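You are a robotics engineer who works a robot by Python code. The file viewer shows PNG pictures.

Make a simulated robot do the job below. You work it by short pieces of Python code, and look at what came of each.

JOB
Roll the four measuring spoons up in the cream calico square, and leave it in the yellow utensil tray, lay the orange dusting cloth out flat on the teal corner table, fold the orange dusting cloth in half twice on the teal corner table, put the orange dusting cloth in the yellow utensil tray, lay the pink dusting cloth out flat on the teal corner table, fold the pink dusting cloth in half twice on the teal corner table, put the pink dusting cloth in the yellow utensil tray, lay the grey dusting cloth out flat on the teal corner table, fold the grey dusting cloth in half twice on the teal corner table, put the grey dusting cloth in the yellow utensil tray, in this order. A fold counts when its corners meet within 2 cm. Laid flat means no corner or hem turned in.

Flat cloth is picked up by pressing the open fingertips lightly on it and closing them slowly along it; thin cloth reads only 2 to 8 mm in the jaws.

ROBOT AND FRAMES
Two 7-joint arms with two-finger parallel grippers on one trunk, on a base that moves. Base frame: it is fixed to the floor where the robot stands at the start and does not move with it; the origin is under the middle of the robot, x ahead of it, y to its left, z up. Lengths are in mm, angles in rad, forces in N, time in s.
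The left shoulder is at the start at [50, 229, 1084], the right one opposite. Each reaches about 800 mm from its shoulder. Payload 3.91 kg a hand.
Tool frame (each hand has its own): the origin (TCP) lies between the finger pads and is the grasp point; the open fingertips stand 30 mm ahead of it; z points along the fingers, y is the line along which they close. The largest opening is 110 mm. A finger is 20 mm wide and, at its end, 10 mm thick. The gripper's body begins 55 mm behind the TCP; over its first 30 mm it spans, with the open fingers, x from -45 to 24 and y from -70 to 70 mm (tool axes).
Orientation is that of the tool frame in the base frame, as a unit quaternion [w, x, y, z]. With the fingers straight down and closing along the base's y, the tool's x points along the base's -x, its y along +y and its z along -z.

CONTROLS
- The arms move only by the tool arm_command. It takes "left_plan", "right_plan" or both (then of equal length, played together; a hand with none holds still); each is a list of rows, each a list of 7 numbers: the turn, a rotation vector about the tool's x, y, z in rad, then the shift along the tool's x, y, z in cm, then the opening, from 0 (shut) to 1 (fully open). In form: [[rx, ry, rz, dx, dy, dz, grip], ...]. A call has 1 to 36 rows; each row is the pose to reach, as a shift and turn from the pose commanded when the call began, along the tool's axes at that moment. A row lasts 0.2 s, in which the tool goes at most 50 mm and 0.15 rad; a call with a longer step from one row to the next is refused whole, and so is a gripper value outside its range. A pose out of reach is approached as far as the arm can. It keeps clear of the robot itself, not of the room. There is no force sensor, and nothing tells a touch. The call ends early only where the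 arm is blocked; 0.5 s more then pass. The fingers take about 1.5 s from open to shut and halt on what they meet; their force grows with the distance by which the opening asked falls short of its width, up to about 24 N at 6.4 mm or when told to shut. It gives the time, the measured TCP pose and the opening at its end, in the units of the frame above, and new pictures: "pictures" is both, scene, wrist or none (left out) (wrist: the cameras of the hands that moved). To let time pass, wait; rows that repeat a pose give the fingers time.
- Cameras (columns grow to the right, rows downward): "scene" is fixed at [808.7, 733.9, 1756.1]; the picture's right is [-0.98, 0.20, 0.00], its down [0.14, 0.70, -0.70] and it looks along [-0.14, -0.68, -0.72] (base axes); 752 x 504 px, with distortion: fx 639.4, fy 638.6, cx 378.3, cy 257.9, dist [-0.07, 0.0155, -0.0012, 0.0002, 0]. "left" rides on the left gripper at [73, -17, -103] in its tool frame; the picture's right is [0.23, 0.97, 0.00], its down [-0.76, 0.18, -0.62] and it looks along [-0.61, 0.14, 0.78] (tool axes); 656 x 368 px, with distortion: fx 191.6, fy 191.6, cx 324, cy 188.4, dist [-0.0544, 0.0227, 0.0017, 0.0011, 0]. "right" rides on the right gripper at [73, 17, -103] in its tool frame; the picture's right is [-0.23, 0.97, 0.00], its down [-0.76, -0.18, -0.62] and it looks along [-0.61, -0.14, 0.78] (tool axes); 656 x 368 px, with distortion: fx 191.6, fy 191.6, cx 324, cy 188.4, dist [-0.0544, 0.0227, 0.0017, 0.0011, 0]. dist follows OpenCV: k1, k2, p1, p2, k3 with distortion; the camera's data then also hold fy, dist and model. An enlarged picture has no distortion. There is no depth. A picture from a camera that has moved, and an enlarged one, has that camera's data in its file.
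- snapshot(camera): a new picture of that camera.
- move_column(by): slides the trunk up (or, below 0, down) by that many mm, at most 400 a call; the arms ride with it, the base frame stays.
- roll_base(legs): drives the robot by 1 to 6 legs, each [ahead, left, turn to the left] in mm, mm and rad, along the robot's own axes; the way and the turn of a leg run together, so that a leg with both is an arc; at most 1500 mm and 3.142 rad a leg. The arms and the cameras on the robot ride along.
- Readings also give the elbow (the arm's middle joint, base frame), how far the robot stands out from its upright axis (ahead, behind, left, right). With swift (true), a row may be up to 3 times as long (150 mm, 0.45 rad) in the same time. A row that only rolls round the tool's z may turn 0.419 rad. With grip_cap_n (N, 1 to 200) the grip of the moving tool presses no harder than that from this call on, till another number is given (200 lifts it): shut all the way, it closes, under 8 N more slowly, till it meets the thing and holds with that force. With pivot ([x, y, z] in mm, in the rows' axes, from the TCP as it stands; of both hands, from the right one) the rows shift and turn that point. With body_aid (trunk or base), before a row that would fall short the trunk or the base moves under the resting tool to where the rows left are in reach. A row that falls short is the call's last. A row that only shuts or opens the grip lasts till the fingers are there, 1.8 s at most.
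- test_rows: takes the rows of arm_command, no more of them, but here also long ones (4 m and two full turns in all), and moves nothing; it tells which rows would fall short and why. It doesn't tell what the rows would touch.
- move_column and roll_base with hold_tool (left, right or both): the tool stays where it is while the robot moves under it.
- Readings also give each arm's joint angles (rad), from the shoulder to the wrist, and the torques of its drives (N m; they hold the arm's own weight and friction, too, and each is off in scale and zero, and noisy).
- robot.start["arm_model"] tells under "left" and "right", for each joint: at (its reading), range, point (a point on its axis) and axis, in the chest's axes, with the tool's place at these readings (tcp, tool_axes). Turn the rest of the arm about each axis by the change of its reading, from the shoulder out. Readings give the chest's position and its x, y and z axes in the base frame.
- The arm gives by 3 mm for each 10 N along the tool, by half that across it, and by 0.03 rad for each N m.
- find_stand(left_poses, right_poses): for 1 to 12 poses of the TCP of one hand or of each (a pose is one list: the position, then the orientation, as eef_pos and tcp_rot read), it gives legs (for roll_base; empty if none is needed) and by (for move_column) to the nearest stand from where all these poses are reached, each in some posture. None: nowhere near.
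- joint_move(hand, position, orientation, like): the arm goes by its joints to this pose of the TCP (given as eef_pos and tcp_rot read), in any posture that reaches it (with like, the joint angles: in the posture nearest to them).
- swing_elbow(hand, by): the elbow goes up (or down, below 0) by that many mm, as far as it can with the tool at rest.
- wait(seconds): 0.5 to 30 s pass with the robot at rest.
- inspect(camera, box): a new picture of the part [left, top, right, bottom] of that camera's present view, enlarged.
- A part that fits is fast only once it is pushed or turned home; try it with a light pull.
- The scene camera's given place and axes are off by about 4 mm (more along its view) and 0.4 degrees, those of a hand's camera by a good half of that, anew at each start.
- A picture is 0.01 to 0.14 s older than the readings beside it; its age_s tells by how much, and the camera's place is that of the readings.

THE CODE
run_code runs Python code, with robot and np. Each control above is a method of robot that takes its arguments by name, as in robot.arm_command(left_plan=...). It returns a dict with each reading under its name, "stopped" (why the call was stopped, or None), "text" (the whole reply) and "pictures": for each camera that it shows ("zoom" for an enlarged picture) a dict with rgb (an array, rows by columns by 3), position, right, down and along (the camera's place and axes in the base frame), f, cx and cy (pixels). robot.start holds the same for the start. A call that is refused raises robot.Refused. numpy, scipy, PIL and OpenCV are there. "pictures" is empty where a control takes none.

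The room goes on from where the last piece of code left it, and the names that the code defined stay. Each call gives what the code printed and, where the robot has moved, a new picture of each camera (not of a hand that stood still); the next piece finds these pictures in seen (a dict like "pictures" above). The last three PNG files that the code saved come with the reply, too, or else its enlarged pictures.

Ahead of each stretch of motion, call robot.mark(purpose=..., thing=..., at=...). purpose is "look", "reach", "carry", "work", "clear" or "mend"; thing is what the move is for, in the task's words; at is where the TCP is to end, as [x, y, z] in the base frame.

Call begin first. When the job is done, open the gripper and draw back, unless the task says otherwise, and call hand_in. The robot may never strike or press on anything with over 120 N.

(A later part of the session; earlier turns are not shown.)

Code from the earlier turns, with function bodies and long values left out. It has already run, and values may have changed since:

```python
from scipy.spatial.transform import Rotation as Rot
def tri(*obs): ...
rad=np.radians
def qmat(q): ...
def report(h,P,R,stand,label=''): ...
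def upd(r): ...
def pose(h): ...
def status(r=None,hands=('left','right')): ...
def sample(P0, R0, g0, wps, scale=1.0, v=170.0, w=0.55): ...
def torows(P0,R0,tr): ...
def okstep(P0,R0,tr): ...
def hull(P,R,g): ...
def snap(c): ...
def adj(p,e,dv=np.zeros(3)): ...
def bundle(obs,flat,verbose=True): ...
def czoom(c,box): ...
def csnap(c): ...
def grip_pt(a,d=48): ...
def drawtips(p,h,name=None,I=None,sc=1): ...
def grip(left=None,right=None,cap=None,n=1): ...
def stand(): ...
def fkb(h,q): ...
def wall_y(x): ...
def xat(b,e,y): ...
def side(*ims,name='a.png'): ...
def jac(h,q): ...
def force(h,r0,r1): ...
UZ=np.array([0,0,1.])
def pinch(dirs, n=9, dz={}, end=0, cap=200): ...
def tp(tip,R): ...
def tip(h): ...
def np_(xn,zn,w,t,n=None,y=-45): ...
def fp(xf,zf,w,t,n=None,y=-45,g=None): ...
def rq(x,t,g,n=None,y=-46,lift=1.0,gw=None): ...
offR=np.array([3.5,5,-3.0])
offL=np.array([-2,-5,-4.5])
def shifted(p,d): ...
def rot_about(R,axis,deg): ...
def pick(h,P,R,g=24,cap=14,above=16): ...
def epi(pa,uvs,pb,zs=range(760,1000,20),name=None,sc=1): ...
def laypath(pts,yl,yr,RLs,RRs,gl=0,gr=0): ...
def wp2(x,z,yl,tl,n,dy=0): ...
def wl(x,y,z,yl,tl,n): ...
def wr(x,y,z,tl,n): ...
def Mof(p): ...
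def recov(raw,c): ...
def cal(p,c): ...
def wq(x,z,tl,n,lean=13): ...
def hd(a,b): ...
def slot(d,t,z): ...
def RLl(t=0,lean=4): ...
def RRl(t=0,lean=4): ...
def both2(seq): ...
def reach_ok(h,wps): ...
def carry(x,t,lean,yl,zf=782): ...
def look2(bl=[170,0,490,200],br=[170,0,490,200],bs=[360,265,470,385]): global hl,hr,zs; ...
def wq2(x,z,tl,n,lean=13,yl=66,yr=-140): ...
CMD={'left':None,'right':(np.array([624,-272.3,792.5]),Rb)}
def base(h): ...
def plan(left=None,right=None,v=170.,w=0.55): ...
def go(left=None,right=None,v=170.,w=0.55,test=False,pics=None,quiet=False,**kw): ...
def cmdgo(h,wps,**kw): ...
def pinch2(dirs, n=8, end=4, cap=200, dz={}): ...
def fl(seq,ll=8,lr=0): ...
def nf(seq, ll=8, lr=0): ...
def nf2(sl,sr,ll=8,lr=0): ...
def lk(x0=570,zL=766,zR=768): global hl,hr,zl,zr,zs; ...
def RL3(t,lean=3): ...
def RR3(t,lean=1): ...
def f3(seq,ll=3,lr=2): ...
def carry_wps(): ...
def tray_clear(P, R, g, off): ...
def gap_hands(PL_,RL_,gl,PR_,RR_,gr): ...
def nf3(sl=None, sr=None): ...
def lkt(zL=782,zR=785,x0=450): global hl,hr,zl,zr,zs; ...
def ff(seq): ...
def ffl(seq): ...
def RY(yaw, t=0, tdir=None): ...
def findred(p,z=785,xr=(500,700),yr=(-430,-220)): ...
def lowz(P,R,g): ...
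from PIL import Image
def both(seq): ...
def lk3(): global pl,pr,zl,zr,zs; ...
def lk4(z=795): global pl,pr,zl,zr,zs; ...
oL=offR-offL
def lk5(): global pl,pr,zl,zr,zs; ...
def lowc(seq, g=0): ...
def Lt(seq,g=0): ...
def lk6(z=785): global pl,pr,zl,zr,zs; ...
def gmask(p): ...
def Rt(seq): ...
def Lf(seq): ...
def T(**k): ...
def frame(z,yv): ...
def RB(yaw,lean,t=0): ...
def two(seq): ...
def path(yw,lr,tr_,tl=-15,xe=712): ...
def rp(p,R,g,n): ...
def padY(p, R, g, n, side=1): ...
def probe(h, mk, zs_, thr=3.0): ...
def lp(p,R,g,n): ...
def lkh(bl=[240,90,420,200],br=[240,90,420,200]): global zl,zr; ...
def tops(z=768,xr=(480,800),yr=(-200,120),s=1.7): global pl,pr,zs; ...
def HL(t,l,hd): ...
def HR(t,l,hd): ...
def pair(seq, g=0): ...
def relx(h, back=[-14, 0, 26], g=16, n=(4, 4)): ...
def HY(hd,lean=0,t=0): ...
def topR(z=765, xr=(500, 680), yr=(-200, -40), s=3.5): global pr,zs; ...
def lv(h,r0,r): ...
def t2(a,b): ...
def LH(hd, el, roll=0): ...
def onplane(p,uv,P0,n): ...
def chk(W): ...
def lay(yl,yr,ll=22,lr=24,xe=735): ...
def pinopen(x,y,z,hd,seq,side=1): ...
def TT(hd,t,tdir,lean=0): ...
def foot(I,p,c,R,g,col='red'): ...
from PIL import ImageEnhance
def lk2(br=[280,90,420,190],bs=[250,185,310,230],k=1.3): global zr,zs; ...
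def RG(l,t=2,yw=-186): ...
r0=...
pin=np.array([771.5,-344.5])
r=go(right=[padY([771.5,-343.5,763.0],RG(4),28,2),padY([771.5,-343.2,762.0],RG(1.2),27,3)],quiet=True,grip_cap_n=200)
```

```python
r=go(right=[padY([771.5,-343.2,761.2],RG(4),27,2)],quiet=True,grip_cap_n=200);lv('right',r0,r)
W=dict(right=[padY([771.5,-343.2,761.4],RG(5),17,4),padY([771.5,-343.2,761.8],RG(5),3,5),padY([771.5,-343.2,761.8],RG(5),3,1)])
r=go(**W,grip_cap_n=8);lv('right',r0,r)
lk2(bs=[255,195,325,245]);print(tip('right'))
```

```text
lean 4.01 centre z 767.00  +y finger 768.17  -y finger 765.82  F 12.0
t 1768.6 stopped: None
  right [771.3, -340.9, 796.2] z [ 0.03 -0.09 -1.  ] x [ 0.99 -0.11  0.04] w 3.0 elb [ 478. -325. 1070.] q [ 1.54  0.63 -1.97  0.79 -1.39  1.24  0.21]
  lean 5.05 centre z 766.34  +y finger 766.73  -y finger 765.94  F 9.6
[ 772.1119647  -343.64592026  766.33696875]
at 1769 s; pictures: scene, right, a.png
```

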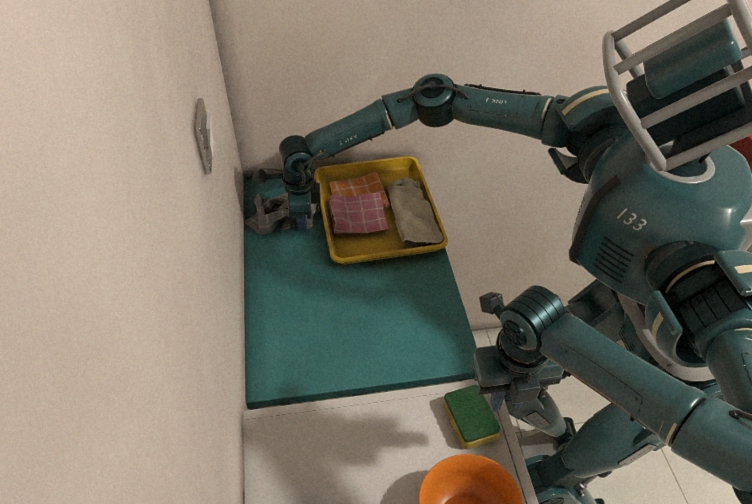

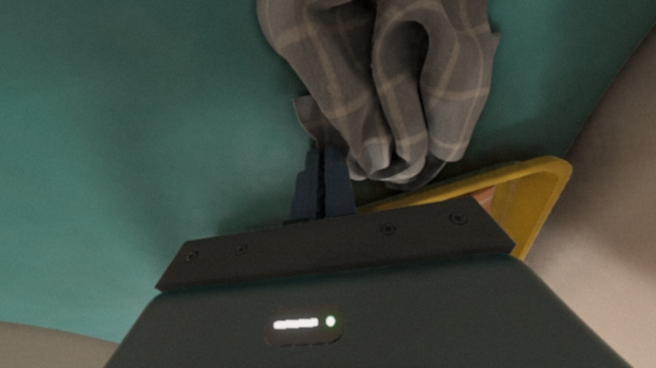

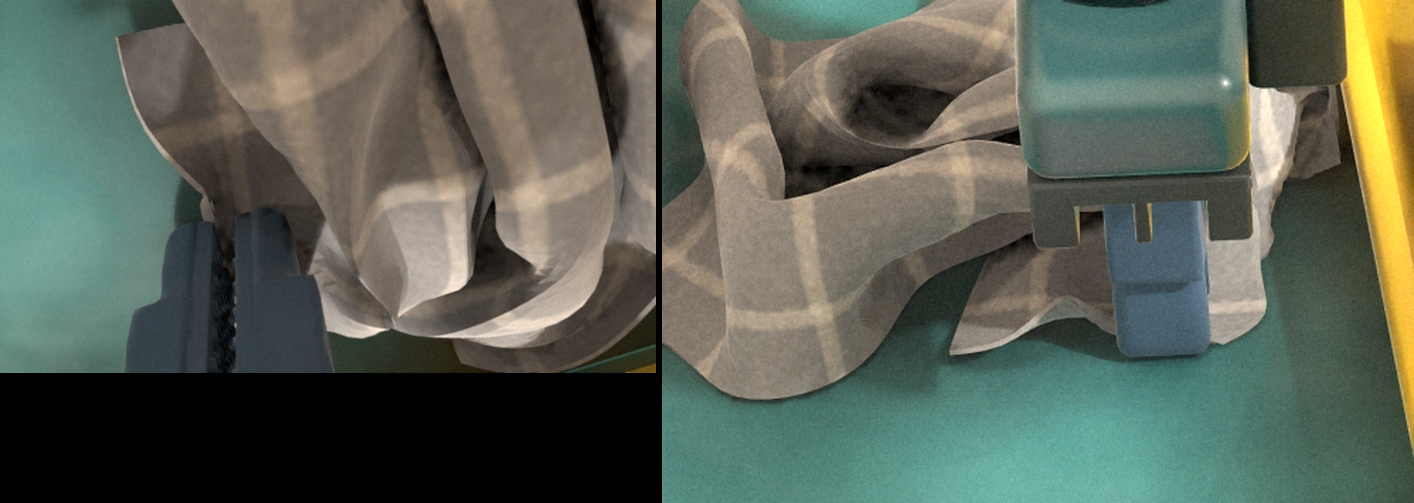

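```python
P,R=CMD['right']
r=go(right=[(P+[0,0,1.5],R,0,2)],grip_cap_n=8)
import linecache
ks=[k for k in linecache.cache if 'LH(' in ''.join(linecache.cache[k][2]) or 'two([' in ''.join(linecache.cache[k][2]) or '1140' in ''.join(linecache.cache[k][2])] if True else []
ks=[k for k in ks if not k.startswith('/usr') and not k.endswith('.py')]
print(ks)
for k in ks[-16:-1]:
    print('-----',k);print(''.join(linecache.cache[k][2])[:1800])
```

```text
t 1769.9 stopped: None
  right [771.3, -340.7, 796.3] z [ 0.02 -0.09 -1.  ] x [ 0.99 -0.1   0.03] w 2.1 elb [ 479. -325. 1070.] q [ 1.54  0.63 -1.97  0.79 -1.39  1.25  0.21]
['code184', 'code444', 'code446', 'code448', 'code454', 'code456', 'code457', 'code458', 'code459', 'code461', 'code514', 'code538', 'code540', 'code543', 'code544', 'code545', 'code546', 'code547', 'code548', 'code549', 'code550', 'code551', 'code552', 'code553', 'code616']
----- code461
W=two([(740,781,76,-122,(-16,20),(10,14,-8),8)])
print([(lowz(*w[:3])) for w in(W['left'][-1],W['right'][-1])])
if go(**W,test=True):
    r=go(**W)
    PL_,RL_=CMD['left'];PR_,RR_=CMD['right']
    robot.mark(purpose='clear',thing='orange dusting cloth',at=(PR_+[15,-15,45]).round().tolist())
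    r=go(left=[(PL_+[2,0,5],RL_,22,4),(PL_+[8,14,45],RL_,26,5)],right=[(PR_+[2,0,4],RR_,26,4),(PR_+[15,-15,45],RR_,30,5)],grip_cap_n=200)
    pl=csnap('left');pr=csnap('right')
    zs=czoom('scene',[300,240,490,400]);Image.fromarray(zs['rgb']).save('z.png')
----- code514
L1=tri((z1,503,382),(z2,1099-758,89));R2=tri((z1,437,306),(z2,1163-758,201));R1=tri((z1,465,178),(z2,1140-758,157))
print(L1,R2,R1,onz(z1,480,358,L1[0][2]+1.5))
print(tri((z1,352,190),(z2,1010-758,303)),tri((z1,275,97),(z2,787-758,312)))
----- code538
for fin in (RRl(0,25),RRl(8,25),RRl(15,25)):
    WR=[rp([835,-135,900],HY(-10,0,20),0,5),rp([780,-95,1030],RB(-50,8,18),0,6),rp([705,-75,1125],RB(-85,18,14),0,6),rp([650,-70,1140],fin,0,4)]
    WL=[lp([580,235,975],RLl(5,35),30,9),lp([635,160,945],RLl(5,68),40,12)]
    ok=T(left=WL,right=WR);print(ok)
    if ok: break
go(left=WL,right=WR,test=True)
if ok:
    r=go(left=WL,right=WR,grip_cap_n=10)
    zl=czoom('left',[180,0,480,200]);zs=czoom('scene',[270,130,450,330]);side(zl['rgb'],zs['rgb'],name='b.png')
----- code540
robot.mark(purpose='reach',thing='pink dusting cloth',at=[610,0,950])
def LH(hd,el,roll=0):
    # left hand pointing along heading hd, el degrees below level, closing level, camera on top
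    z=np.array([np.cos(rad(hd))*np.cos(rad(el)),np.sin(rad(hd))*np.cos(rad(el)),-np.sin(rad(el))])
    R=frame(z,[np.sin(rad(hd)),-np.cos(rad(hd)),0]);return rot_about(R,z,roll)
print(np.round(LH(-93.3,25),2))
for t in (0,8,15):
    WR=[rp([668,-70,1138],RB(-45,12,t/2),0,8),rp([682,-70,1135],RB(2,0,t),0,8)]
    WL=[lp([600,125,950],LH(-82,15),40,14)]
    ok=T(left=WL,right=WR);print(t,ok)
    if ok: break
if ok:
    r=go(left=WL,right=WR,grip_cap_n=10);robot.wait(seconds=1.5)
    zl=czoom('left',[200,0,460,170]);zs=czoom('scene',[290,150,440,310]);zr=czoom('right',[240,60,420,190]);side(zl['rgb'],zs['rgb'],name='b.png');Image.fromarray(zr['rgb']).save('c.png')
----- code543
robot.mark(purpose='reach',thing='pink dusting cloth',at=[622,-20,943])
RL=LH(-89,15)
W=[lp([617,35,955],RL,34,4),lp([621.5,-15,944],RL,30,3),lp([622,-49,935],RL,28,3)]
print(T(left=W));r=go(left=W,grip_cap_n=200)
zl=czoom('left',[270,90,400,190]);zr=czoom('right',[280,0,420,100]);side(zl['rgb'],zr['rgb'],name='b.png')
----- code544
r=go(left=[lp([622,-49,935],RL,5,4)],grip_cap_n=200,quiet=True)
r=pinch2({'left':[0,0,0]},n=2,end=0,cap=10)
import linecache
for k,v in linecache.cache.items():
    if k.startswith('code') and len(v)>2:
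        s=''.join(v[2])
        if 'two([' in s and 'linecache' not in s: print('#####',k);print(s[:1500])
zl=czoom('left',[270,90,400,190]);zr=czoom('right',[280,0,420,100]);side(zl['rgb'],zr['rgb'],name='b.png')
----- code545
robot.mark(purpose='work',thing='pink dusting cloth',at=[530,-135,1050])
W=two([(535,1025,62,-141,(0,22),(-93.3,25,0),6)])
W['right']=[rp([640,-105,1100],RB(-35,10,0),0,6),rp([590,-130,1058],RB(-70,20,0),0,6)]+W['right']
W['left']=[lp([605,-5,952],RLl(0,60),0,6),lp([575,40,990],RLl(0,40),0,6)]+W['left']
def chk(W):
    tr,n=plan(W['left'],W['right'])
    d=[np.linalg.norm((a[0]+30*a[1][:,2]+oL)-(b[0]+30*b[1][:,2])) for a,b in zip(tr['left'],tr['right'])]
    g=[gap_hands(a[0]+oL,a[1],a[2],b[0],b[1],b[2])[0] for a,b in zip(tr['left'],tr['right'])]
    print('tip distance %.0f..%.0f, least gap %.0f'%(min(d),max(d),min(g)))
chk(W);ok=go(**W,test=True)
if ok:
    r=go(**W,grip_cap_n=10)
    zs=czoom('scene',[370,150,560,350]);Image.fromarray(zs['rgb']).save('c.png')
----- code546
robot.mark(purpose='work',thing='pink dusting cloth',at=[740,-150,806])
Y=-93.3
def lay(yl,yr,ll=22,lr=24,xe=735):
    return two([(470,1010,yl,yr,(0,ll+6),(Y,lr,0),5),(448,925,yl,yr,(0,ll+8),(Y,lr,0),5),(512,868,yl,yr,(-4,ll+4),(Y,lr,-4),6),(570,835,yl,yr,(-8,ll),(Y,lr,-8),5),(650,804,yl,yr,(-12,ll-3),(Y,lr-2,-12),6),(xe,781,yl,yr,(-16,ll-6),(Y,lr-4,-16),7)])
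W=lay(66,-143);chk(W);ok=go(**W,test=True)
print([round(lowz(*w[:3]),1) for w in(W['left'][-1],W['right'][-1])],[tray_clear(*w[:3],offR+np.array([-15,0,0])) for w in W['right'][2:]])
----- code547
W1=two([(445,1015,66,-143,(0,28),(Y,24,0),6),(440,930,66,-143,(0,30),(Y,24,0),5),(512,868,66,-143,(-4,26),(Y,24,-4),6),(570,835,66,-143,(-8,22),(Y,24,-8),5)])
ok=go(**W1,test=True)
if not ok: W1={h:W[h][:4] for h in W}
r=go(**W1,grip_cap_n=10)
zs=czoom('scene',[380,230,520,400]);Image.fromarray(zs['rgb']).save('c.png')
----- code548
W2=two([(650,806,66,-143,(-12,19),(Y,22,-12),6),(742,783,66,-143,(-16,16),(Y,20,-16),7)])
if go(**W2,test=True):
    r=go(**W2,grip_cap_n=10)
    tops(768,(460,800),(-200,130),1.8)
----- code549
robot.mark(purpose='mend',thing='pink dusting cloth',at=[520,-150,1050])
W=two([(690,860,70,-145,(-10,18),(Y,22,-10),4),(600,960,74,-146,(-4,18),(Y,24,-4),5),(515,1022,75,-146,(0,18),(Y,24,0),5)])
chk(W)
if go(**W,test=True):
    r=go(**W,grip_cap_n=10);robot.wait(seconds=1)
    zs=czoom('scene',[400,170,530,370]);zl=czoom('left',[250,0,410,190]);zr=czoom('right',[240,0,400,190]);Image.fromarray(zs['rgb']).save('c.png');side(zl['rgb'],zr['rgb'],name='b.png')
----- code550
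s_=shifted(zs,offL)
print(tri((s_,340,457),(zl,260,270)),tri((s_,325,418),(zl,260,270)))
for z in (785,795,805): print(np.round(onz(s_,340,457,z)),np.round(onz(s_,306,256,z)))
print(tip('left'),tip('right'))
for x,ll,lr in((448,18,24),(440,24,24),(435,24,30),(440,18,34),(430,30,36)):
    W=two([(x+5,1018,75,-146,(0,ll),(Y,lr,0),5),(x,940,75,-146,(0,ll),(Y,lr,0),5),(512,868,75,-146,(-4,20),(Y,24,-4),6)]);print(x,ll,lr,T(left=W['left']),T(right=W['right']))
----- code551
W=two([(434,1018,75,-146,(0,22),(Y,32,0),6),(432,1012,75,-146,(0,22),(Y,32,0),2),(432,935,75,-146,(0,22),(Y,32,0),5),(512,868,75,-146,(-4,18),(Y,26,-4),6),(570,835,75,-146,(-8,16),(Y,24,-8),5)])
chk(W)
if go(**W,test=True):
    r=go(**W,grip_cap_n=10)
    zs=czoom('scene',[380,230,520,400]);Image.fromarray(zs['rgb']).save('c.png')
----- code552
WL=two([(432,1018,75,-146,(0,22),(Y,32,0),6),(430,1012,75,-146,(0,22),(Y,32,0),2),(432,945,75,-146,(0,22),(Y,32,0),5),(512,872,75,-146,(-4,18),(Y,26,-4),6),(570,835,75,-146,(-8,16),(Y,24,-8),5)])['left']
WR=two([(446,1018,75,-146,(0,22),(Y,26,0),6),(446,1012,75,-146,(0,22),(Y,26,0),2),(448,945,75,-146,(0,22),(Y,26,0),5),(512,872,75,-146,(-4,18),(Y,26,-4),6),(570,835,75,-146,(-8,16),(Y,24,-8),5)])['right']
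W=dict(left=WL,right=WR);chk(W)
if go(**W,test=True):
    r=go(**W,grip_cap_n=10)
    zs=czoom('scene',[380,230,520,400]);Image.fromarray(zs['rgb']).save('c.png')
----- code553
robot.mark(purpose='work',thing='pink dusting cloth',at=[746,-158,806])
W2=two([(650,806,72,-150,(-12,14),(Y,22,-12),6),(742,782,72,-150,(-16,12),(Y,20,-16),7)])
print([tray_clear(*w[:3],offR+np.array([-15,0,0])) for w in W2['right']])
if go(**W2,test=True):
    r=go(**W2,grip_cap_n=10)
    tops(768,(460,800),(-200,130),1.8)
at 1770 s; pictures: scene
```

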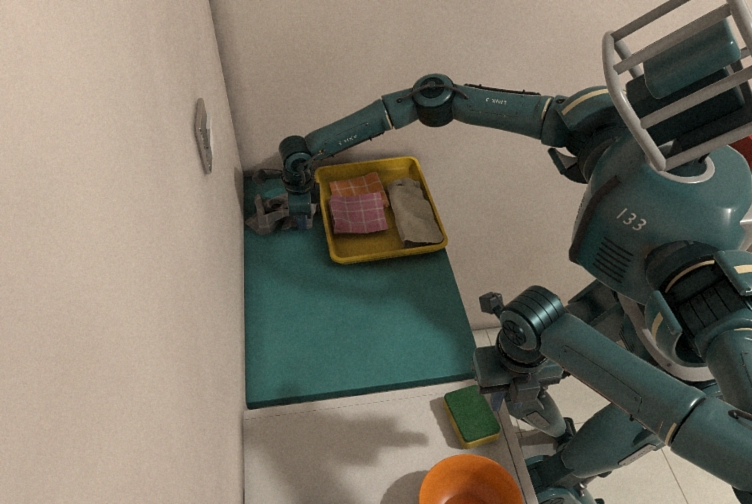

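```python
robot.mark(purpose='carry',thing='grey dusting cloth',at=[650,-82,1167])
WR=[rp([774,-338,820],TT(-183,5,0,0),0,3),rp([782,-305,945],TT(-160,12,0,6),0,6),rp([778,-215,1065],TT(-130,16,10,12),0,6),rp([725,-115,1130],RB(-100,20,12),0,6),rp([650,-70,1140],RRl(0,25),0,5)]
WL=[lp([580,235,975],RLl(5,35),30,12),lp([635,160,945],RLl(5,68),40,14)]
ok=go(left=WL,right=WR,test=True)
if ok:
    r=go(left=WL,right=WR,grip_cap_n=8);robot.wait(seconds=1)
    zl=czoom('left',[180,0,480,200]);zs=czoom('scene',[270,130,450,330]);side(zl['rgb'],zs['rgb'],name='b.png')
```

```text
left rows 26 min tip z 933 body z 929 max x 712 y 155..369
right rows 26 min tip z 776 body z 855 max x 862 y -410..-36
every row is in reach
t 1775.6 stopped: None
  left [636.1, 187.4, 955.9] z [-0.03 -0.93 -0.37] x [-0.1  -0.37  0.92] w 39.8 elb [ 426.  564. 1091.] q [ 1.64  1.05 -1.84  1.83 -0.36  0.76 -1.56]
  right [649.7, -82.1, 1167.7] z [ 0.03  0.42 -0.9 ] x [0.06 0.9  0.43] w 1.8 elb [ 438. -336. 1208.] q [ 2.07  0.69 -1.5   1.41 -0.93  1.66 -0.66]
at 1777 s; pictures: scene, right, left, b.png
```

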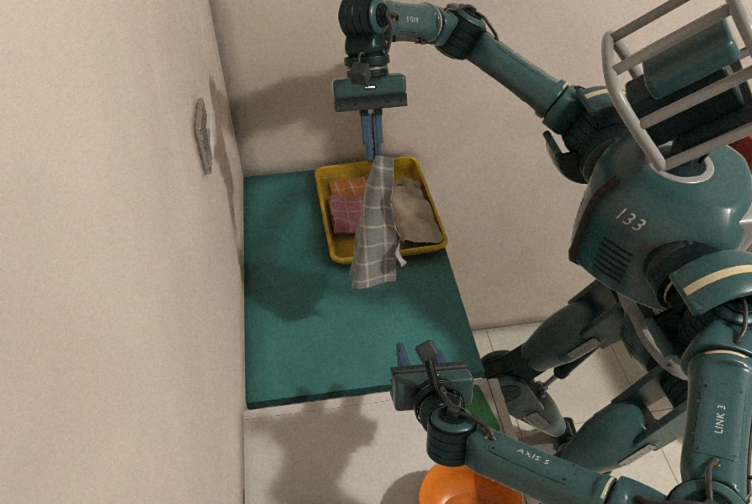

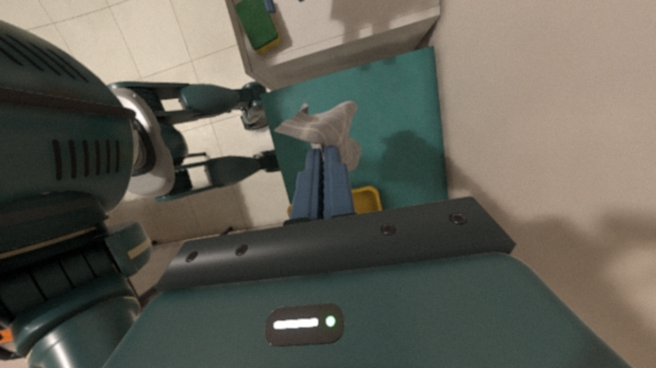

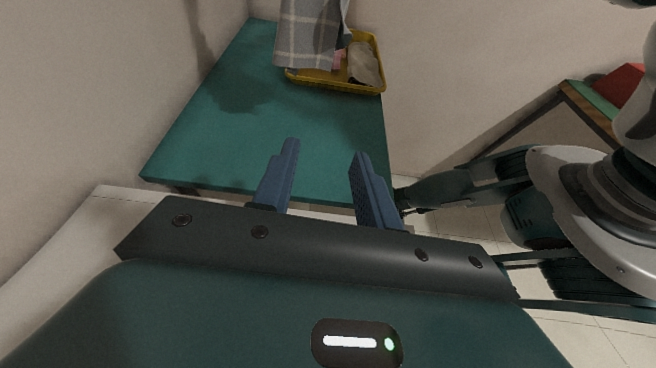

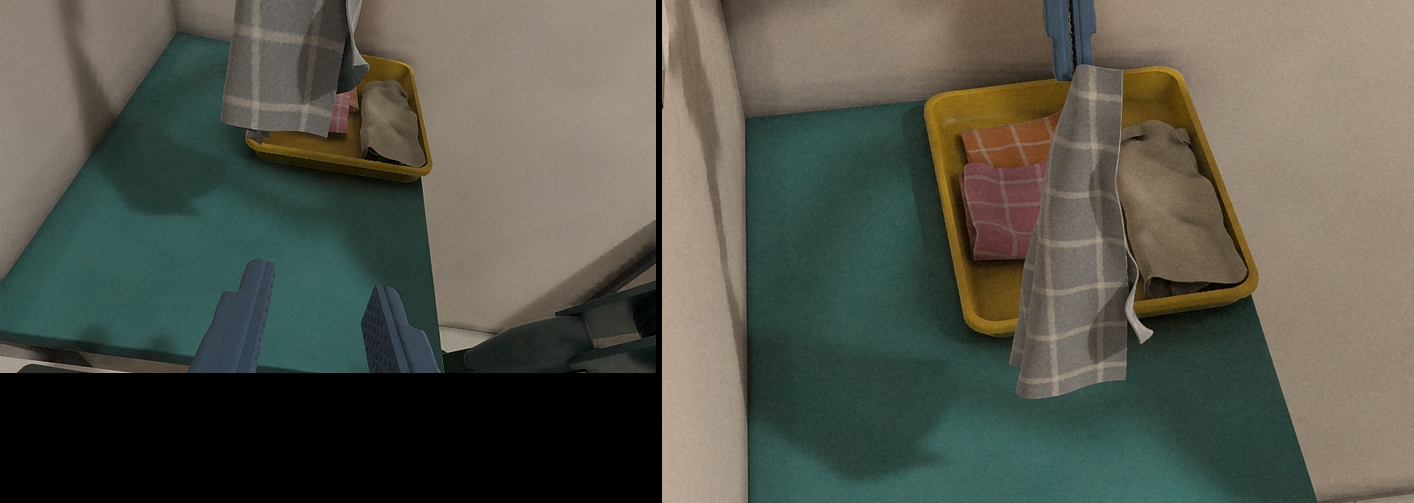

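```python
z1=czoom('scene',[345,135,415,205]);z2=czoom('right',[262,85,382,185]);side(z1['rgb'],z2['rgb'],name='a.png')
z3=czoom('scene',[335,190,425,300]);z4=czoom('left',[260,0,380,80]);side(z3['rgb'],z4['rgb'],name='b.png')
```

```text
at 1779 s; pictures: a.png, b.png
```

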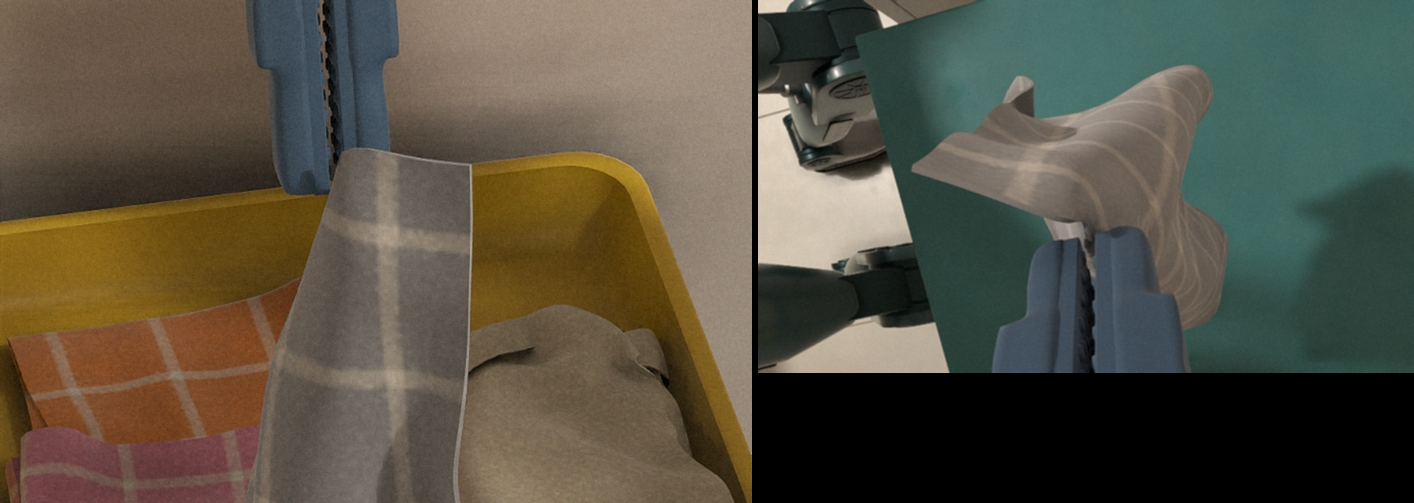

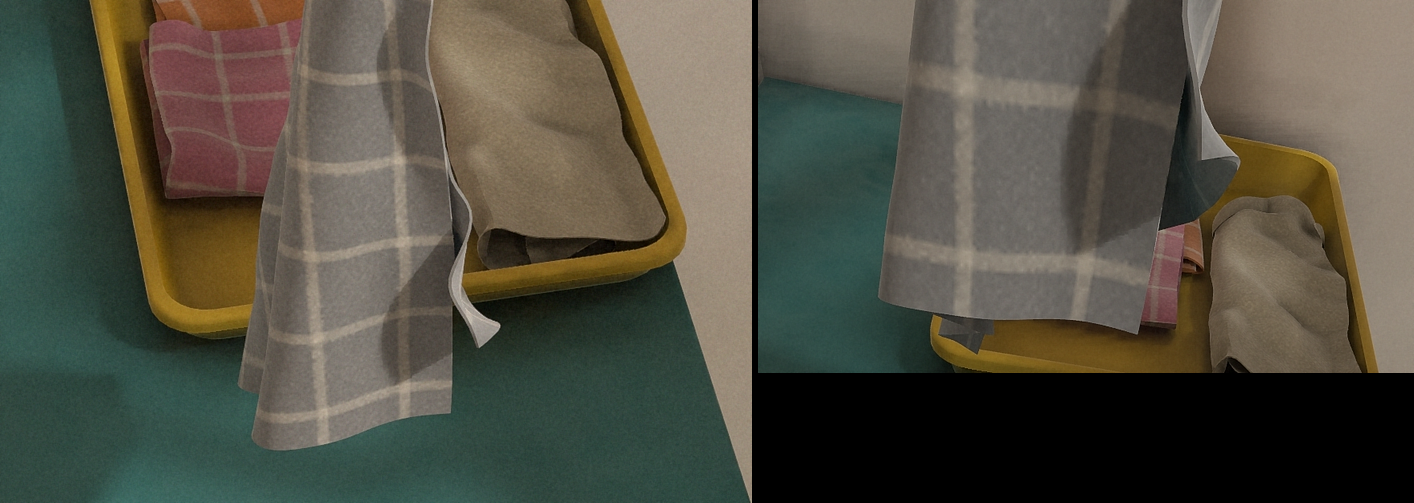

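```python
s3=shifted(z3,offL)
K1=tri((s3,451,413),(z4,1138-758,333));print('K1',K1)
print('stripe1',tri((s3,405,394),(z4,1085-758,261)))
print('stripe2',tri((s3,323,417),(z4,962-758,250)))
print('up',tri((s3,402,322),(z4,1103-758,98)))
print('K0',tri((shifted(z1,offR),470,164),(z2,913-758,168)))
print(tip('right'),tip('left'),oL)
```

```text
K1 (array([624.0640482 ,  -8.20176989, 919.43620528]), [0.1, 0.1])
stripe1 (array([642.62888685,  -5.09504991, 937.91017095]), [0.5, 0.5])
stripe2 (array([6.75743716e+02, 7.32847402e-01, 9.38517784e+02]), [0.2, 0.2])
up (array([642.59502796, -10.22179809, 972.10042297]), [0.8, 0.8])
K0 (array([ 626.82041932,  -38.36710992, 1159.43591201]), [3.4, 3.4])
[ 650.5116474   -69.36109282 1140.55112392] [635.34091732 159.58293284 944.69131728] [ 5.5 10.   1.5]
at 1779 s; pictures: none, as the robot has not moved
```

```python
D=55
Rr=rot_about(RRl(0,25),UZ,-D);g_=tip('right')-oL
K1n=g_+Rot.from_rotvec([0,0,-rad(D)]).apply(K1[0]-g_);print(K1n.round(1))
hd=10-D;u=np.array([np.cos(rad(hd)),np.sin(rad(hd)),0])
RL=LH(hd,18)
robot.mark(purpose='reach',thing='grey dusting cloth',at=[float(v) for v in K1n+[0,0,22]-8*u])
WR=[rp([650,-70,1140],Rr,0,12)]
WL=[lp(K1n-95*u+[0,0,40],RL,38,12)]
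ok=go(left=WL,right=WR,test=True);chk(dict(left=WL,right=WR))
if ok:
    r=go(left=WL,right=WR,grip_cap_n=8);robot.wait(seconds=1.2)
    zl=czoom('left',[230,0,430,170]);zs=czoom('scene',[300,200,420,320]);side(zl['rgb'],zs['rgb'],name='b.png')
```

```text
[691.3 -21.4 919.4]
left rows 12 min tip z 934 body z 929 max x 707 y 23..321
right rows 12 min tip z 1136 body z 1198 max x 718 y -198..-18
every row is in reach
tip distance 220..304, least gap 192
t 1782.1 stopped: None
  left [603.1, 65.7, 968.6] z [ 0.67 -0.67 -0.31] x [ 0.22 -0.22  0.95] w 39.8 elb [ 505.  454. 1177.] q [ 1.96  0.56 -2.19  2.37 -0.04 -0.9  -1.16]
  right [640.2, -75.6, 1167.7] z [ 0.36  0.22 -0.91] x [0.77 0.48 0.42] w 1.8 elb [ 401. -345. 1246.] q [ 2.3   0.73 -1.7   1.7  -1.15  1.46  0.42]
at 1783 s; pictures: scene, right, left, b.png
```

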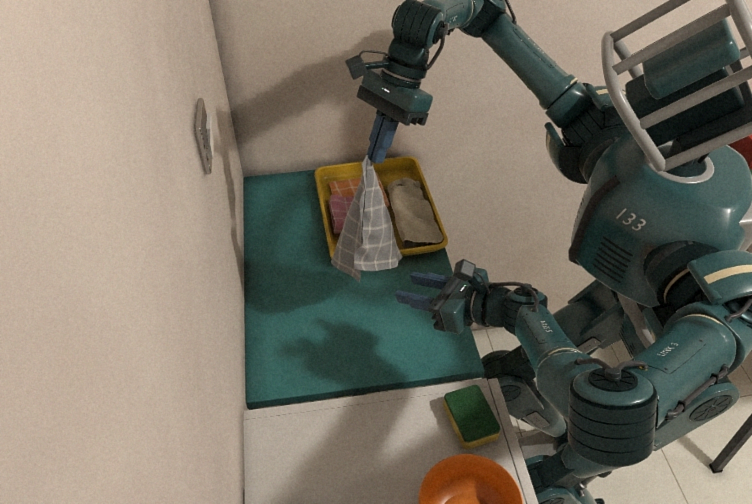

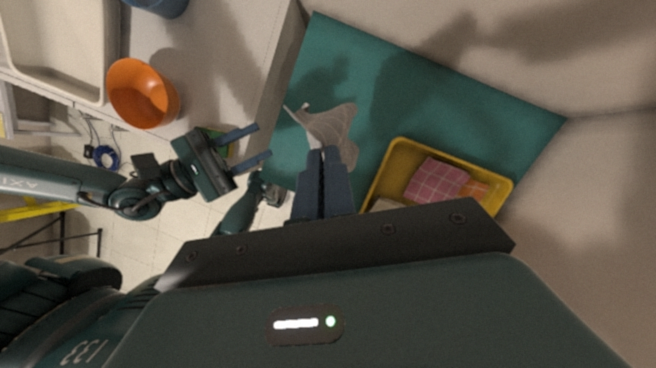

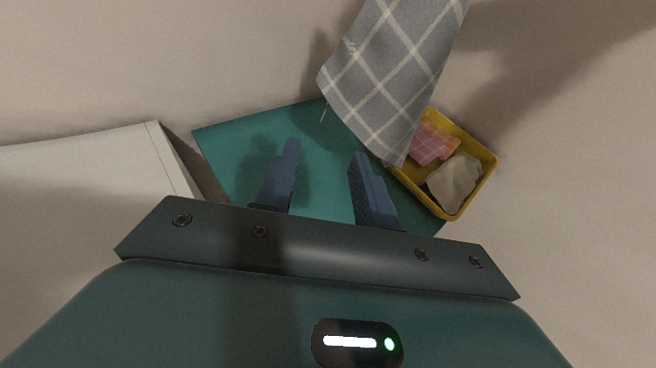

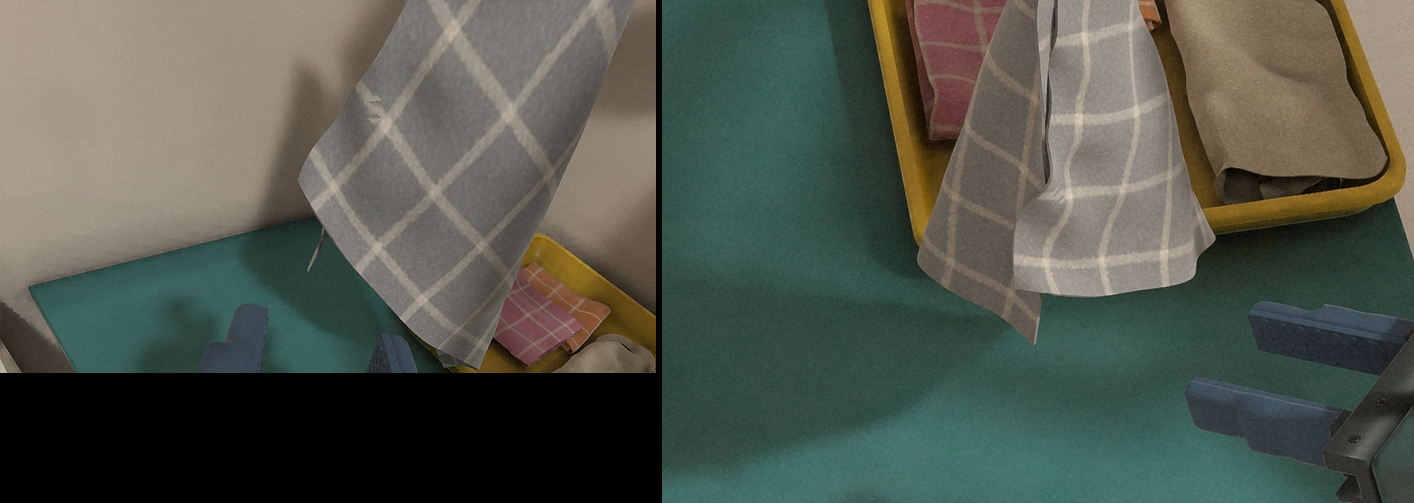

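```python
s_=shifted(zs,offL)
print('K1',tri((s_,1035-662,344),(zl,308,271)))
print('K3',tri((s_,1013-662,283),(zl,298,180)))
print('K3 stripe',tri((s_,1052-662,263),(zl,336,177)))
print('s2',tri((s_,1104-662,262),(zl,379,246)))
print('s3',tri((s_,1164-662,251),(zl,424,300)))
print('touch',tri((s_,1048-662,190),(zl,372,103)))
zr=czoom('right',[262,80,372,160]);zs2=czoom('scene',[330,225,400,290]);side(zr['rgb'],zs2['rgb'],name='a.png')
zl2=czoom('left',[290,20,390,140]);Image.fromarray(zl2['rgb']).save('c.png')
```

```text
K1 (array([688.6876106 , -19.46556069, 918.03042114]), [0.7, 0.7])
K3 (array([698.49271502,  -8.56060027, 967.65295354]), [0.0, 0.0])
K3 stripe (array([681.31581311, -11.59034901, 976.24245044]), [2.6, 2.6])
s2 (array([656.77567529, -28.08345886, 953.60800929]), [1.7, 1.7])
s3 (array([627.71521989, -43.91615317, 936.76628101]), [0.8, 0.8])
touch (array([ 680.49849368,  -22.04217564, 1005.11699746]), [1.0, 1.0])
at 1783 s; pictures: a.png, c.png
```

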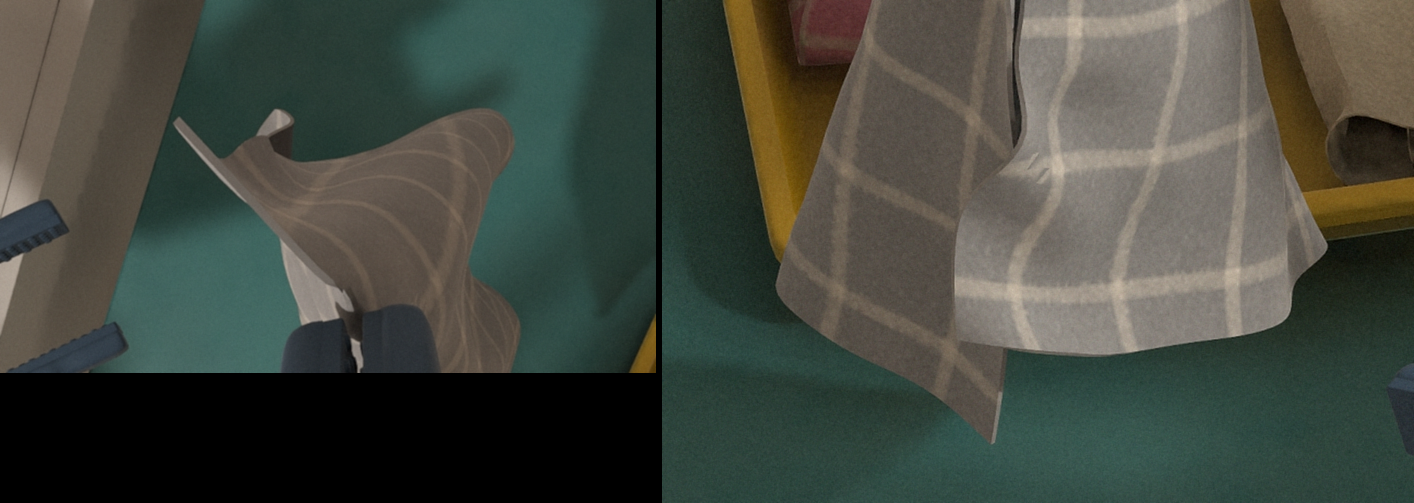

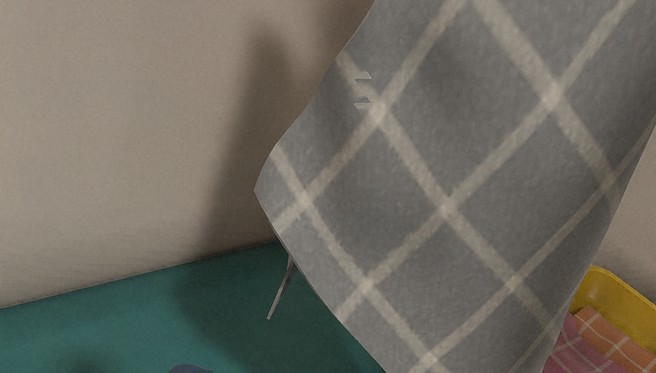

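```python
K1=np.array([688.7,-19.5,918.0]);RL=LH(-45,9)
W=[lp(K1-45*u+[0,0,21],RL,26,4),lp(K1-5*u+[0,0,16],RL,22,3),lp(K1+22*u+[0,0,13],RL,21,3)]
robot.mark(purpose='reach',thing='grey dusting cloth',at=[float(v) for v in W[-1][0]])
if go(left=W,test=True):
    r=go(left=W,grip_cap_n=200)
    zl=czoom('left',[270,90,400,190]);zs=czoom('scene',[330,225,400,290]);side(zl['rgb'],zs['rgb'],name='b.png')
```

```text
left rows 10 min tip z 921 body z 900 max x 720 y -51..208
every row is in reach
t 1785.9 stopped: None
  left [682.7, -14.1, 935.1] z [ 0.7  -0.7  -0.16] x [ 0.11 -0.11  0.99] w 21.4 elb [ 546.  382. 1111.] q [ 1.69  0.32 -2.1   1.93 -0.3  -0.86 -1.04]
at 1786 s; pictures: scene, left, b.png
```

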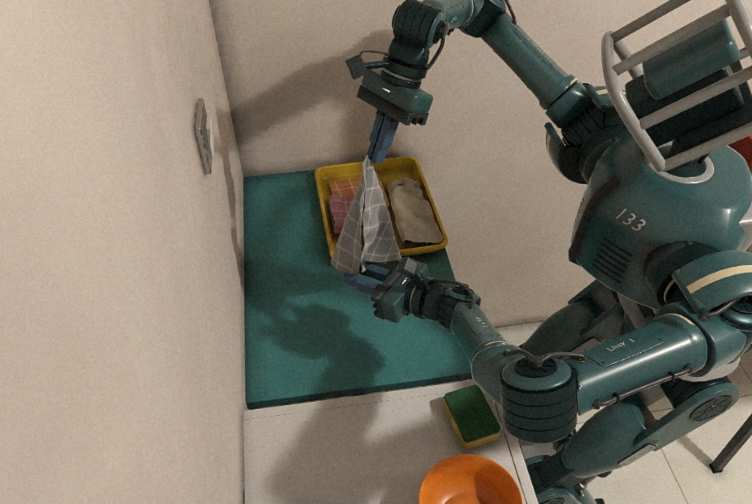

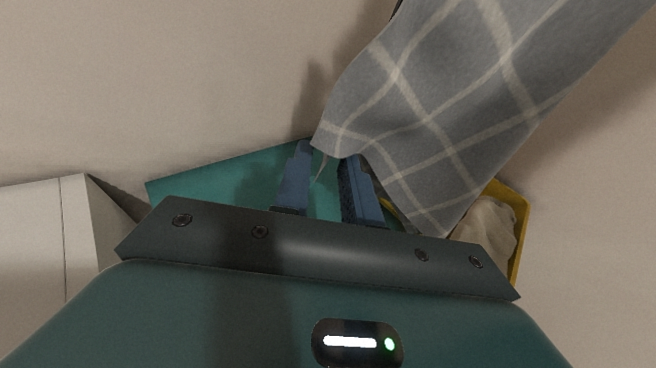

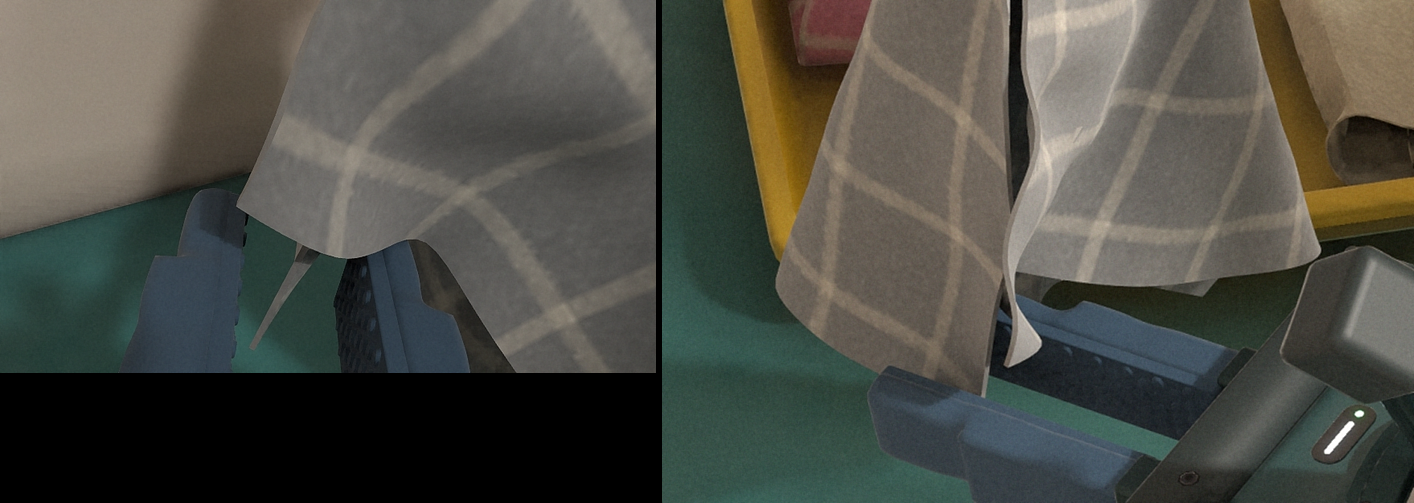

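```python
s_=shifted(zs,offL)
a=tri((s_,1008-662,366),(zl,237,206));b=tri((s_,1040-662,345),(zl,345,257));print(a,b)
P,R=pose('left');print([((x[0]-P)@R).round(1) for x in(a,b)])
if min(((x[0]-P)@R)[0] for x in(a,b))>13:
    P,R=CMD['left']
    r=go(left=[(P,R,5,3)],grip_cap_n=200,quiet=True)
    r=pinch2({'left':[0,0,0]},n=2,end=0,cap=8)
    zl=czoom('left',[270,90,400,190]);zs=czoom('scene',[330,225,400,290]);side(zl['rgb'],zs['rgb'],name='b.png')
```

```text
(array([687.68631564,  -2.20658588, 961.50320941]), [0.9, 0.9]) (array([677.70511173, -16.94670424, 952.77826938]), [2.3, 2.3])
[array([ 25.3, -11.9,  -9. ]), array([17.2,  5.6, -4.3])]
t 1789.8 stopped: None
  left [682.7, -14.3, 935.0] z [ 0.7  -0.7  -0.16] x [ 0.11 -0.11  0.99] w 2.1 elb [ 546.  382. 1111.] q [ 1.69  0.32 -2.1   1.93 -0.3  -0.86 -1.04]
at 1790 s; pictures: scene, left, b.png
```

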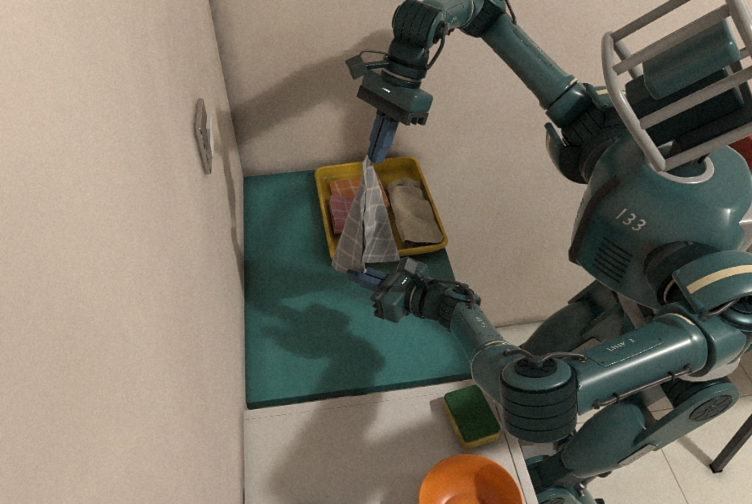

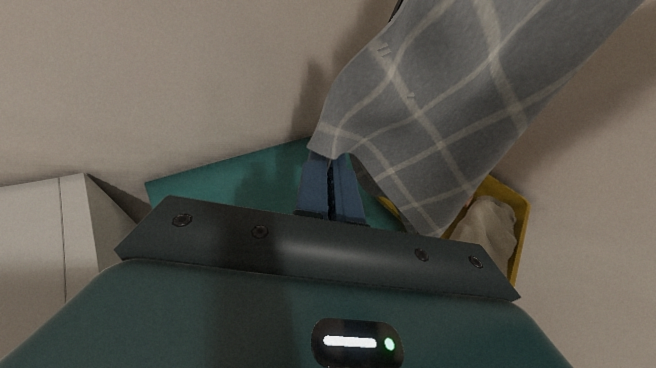

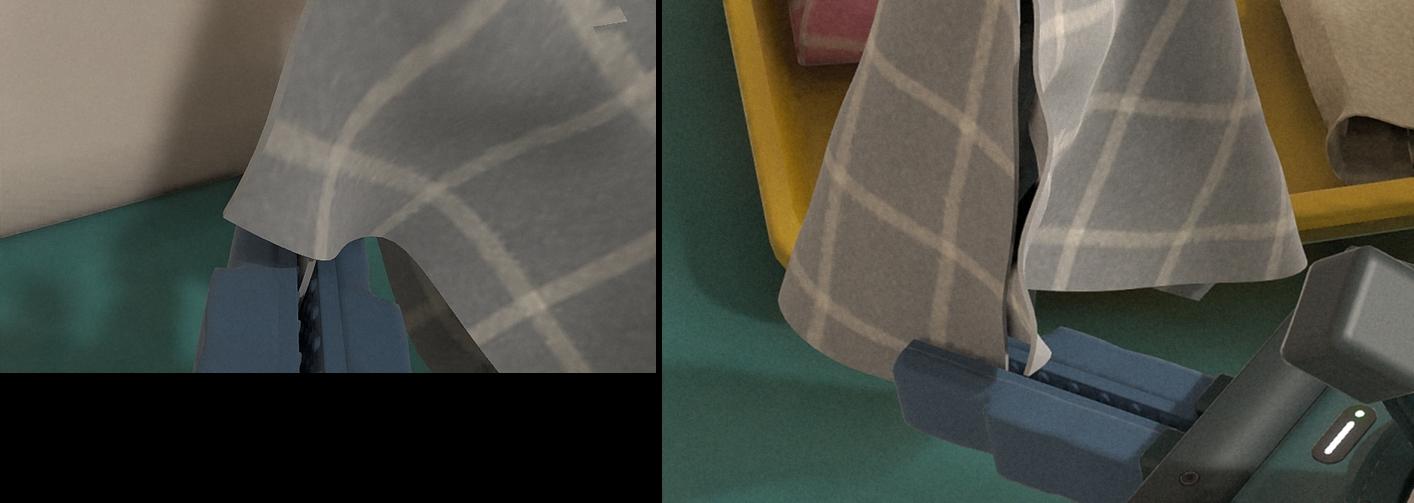

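```python
robot.mark(purpose='carry',thing='grey dusting cloth',at=[650,132,1197])
WL=[lp([688,38,992],LH(-60,26),0,6),lp([665,98,1095],LH(-80,48),0,6),lp([660,106,1118],LH(-85,54),0,3),lp([650,120,1170],RLl(0,25),0,6)]
WR=[rp([645,-95,1118],RB(-125,28,0),0,6),rp([640,-88,1078],RB(-102,34,0),0,6),rp([638,-90,1066],RB(-97,37,0),26,3),rp([635,-80,1000],RRl(0,56),38,6)]
W=dict(left=WL,right=WR);chk(dict(left=WL[:2],right=WR[:2]));chk(W)
if go(**W,test=True):
    r=go(**W,grip_cap_n=8);robot.wait(seconds=1.5)
    zr=czoom('right',[180,0,480,200]);zs=czoom('scene',[290,170,450,370]);side(zr['rgb'],zs['rgb'],name='b.png')
```

```text
tip distance 185..216, least gap 143
tip distance 186..272, least gap 143
left rows 21 min tip z 926 body z 907 max x 727 y -37..249
right rows 21 min tip z 992 body z 1010 max x 727 y -242..-25
every row is in reach
t 1794.4 stopped: None
  left [652.1, 132.5, 1196.6] z [-0.03 -0.42 -0.91] x [-0.05 -0.9   0.42] w 2.1 elb [ 432.  404. 1315.] q [ 2.5   0.38 -2.15  1.3  -0.39  1.42 -0.88]
  right [634.5, -103.8, 1017.7] z [ 0.05  0.83 -0.56] x [0.03 0.56 0.83] w 38.0 elb [ 372. -420. 1091.] q [ 1.59  1.1  -1.48  1.77 -0.73  1.09 -1.05]
at 1796 s; pictures: scene, right, left, b.png
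```

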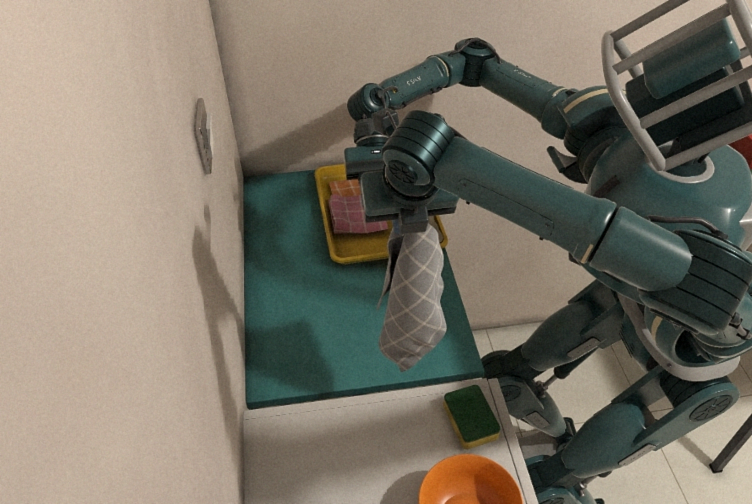

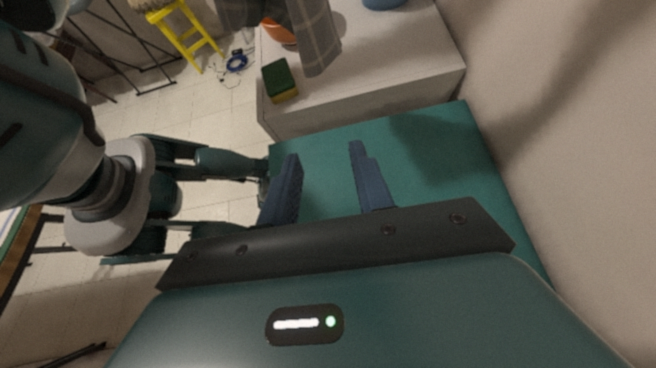

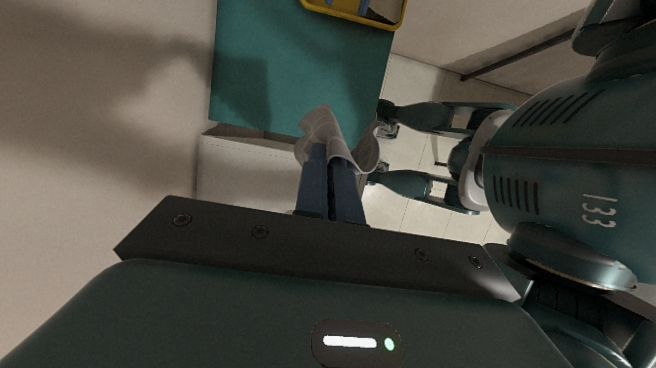

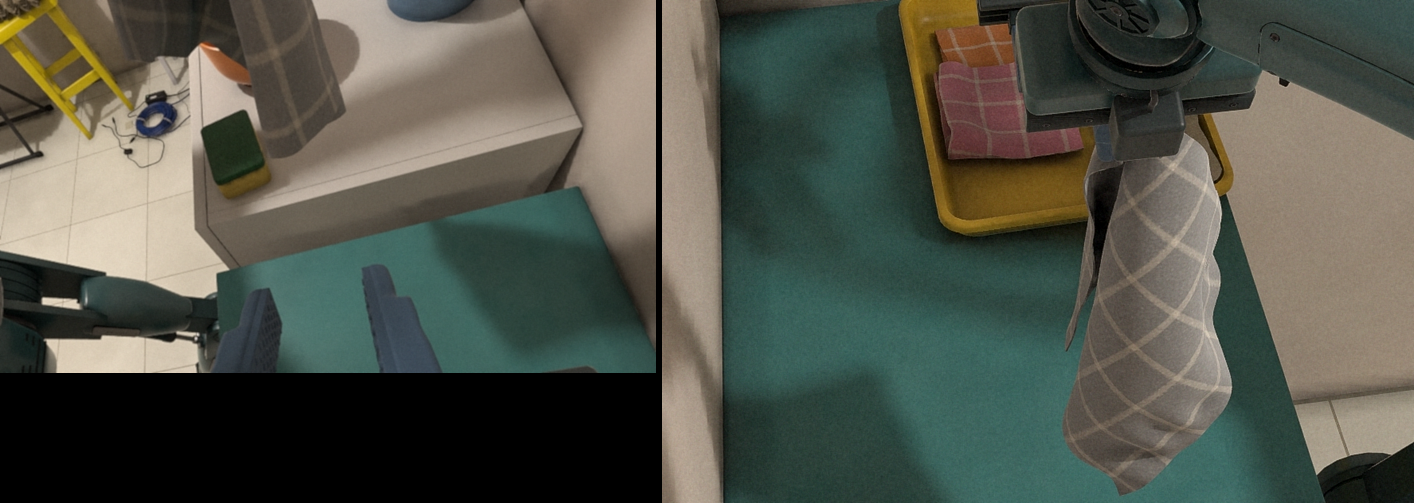

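```python
zl=czoom('left',[275,85,400,195]);zr=czoom('right',[200,0,360,90]);zs=czoom('scene',[355,205,470,380])
side(zl['rgb'],ImageEnhance.Brightness(Image.fromarray(zr['rgb'])).enhance(1.4),name='a.png');Image.fromarray(zs['rgb']).save('b.png')
```

```text
at 1800 s; pictures: a.png, b.png
```

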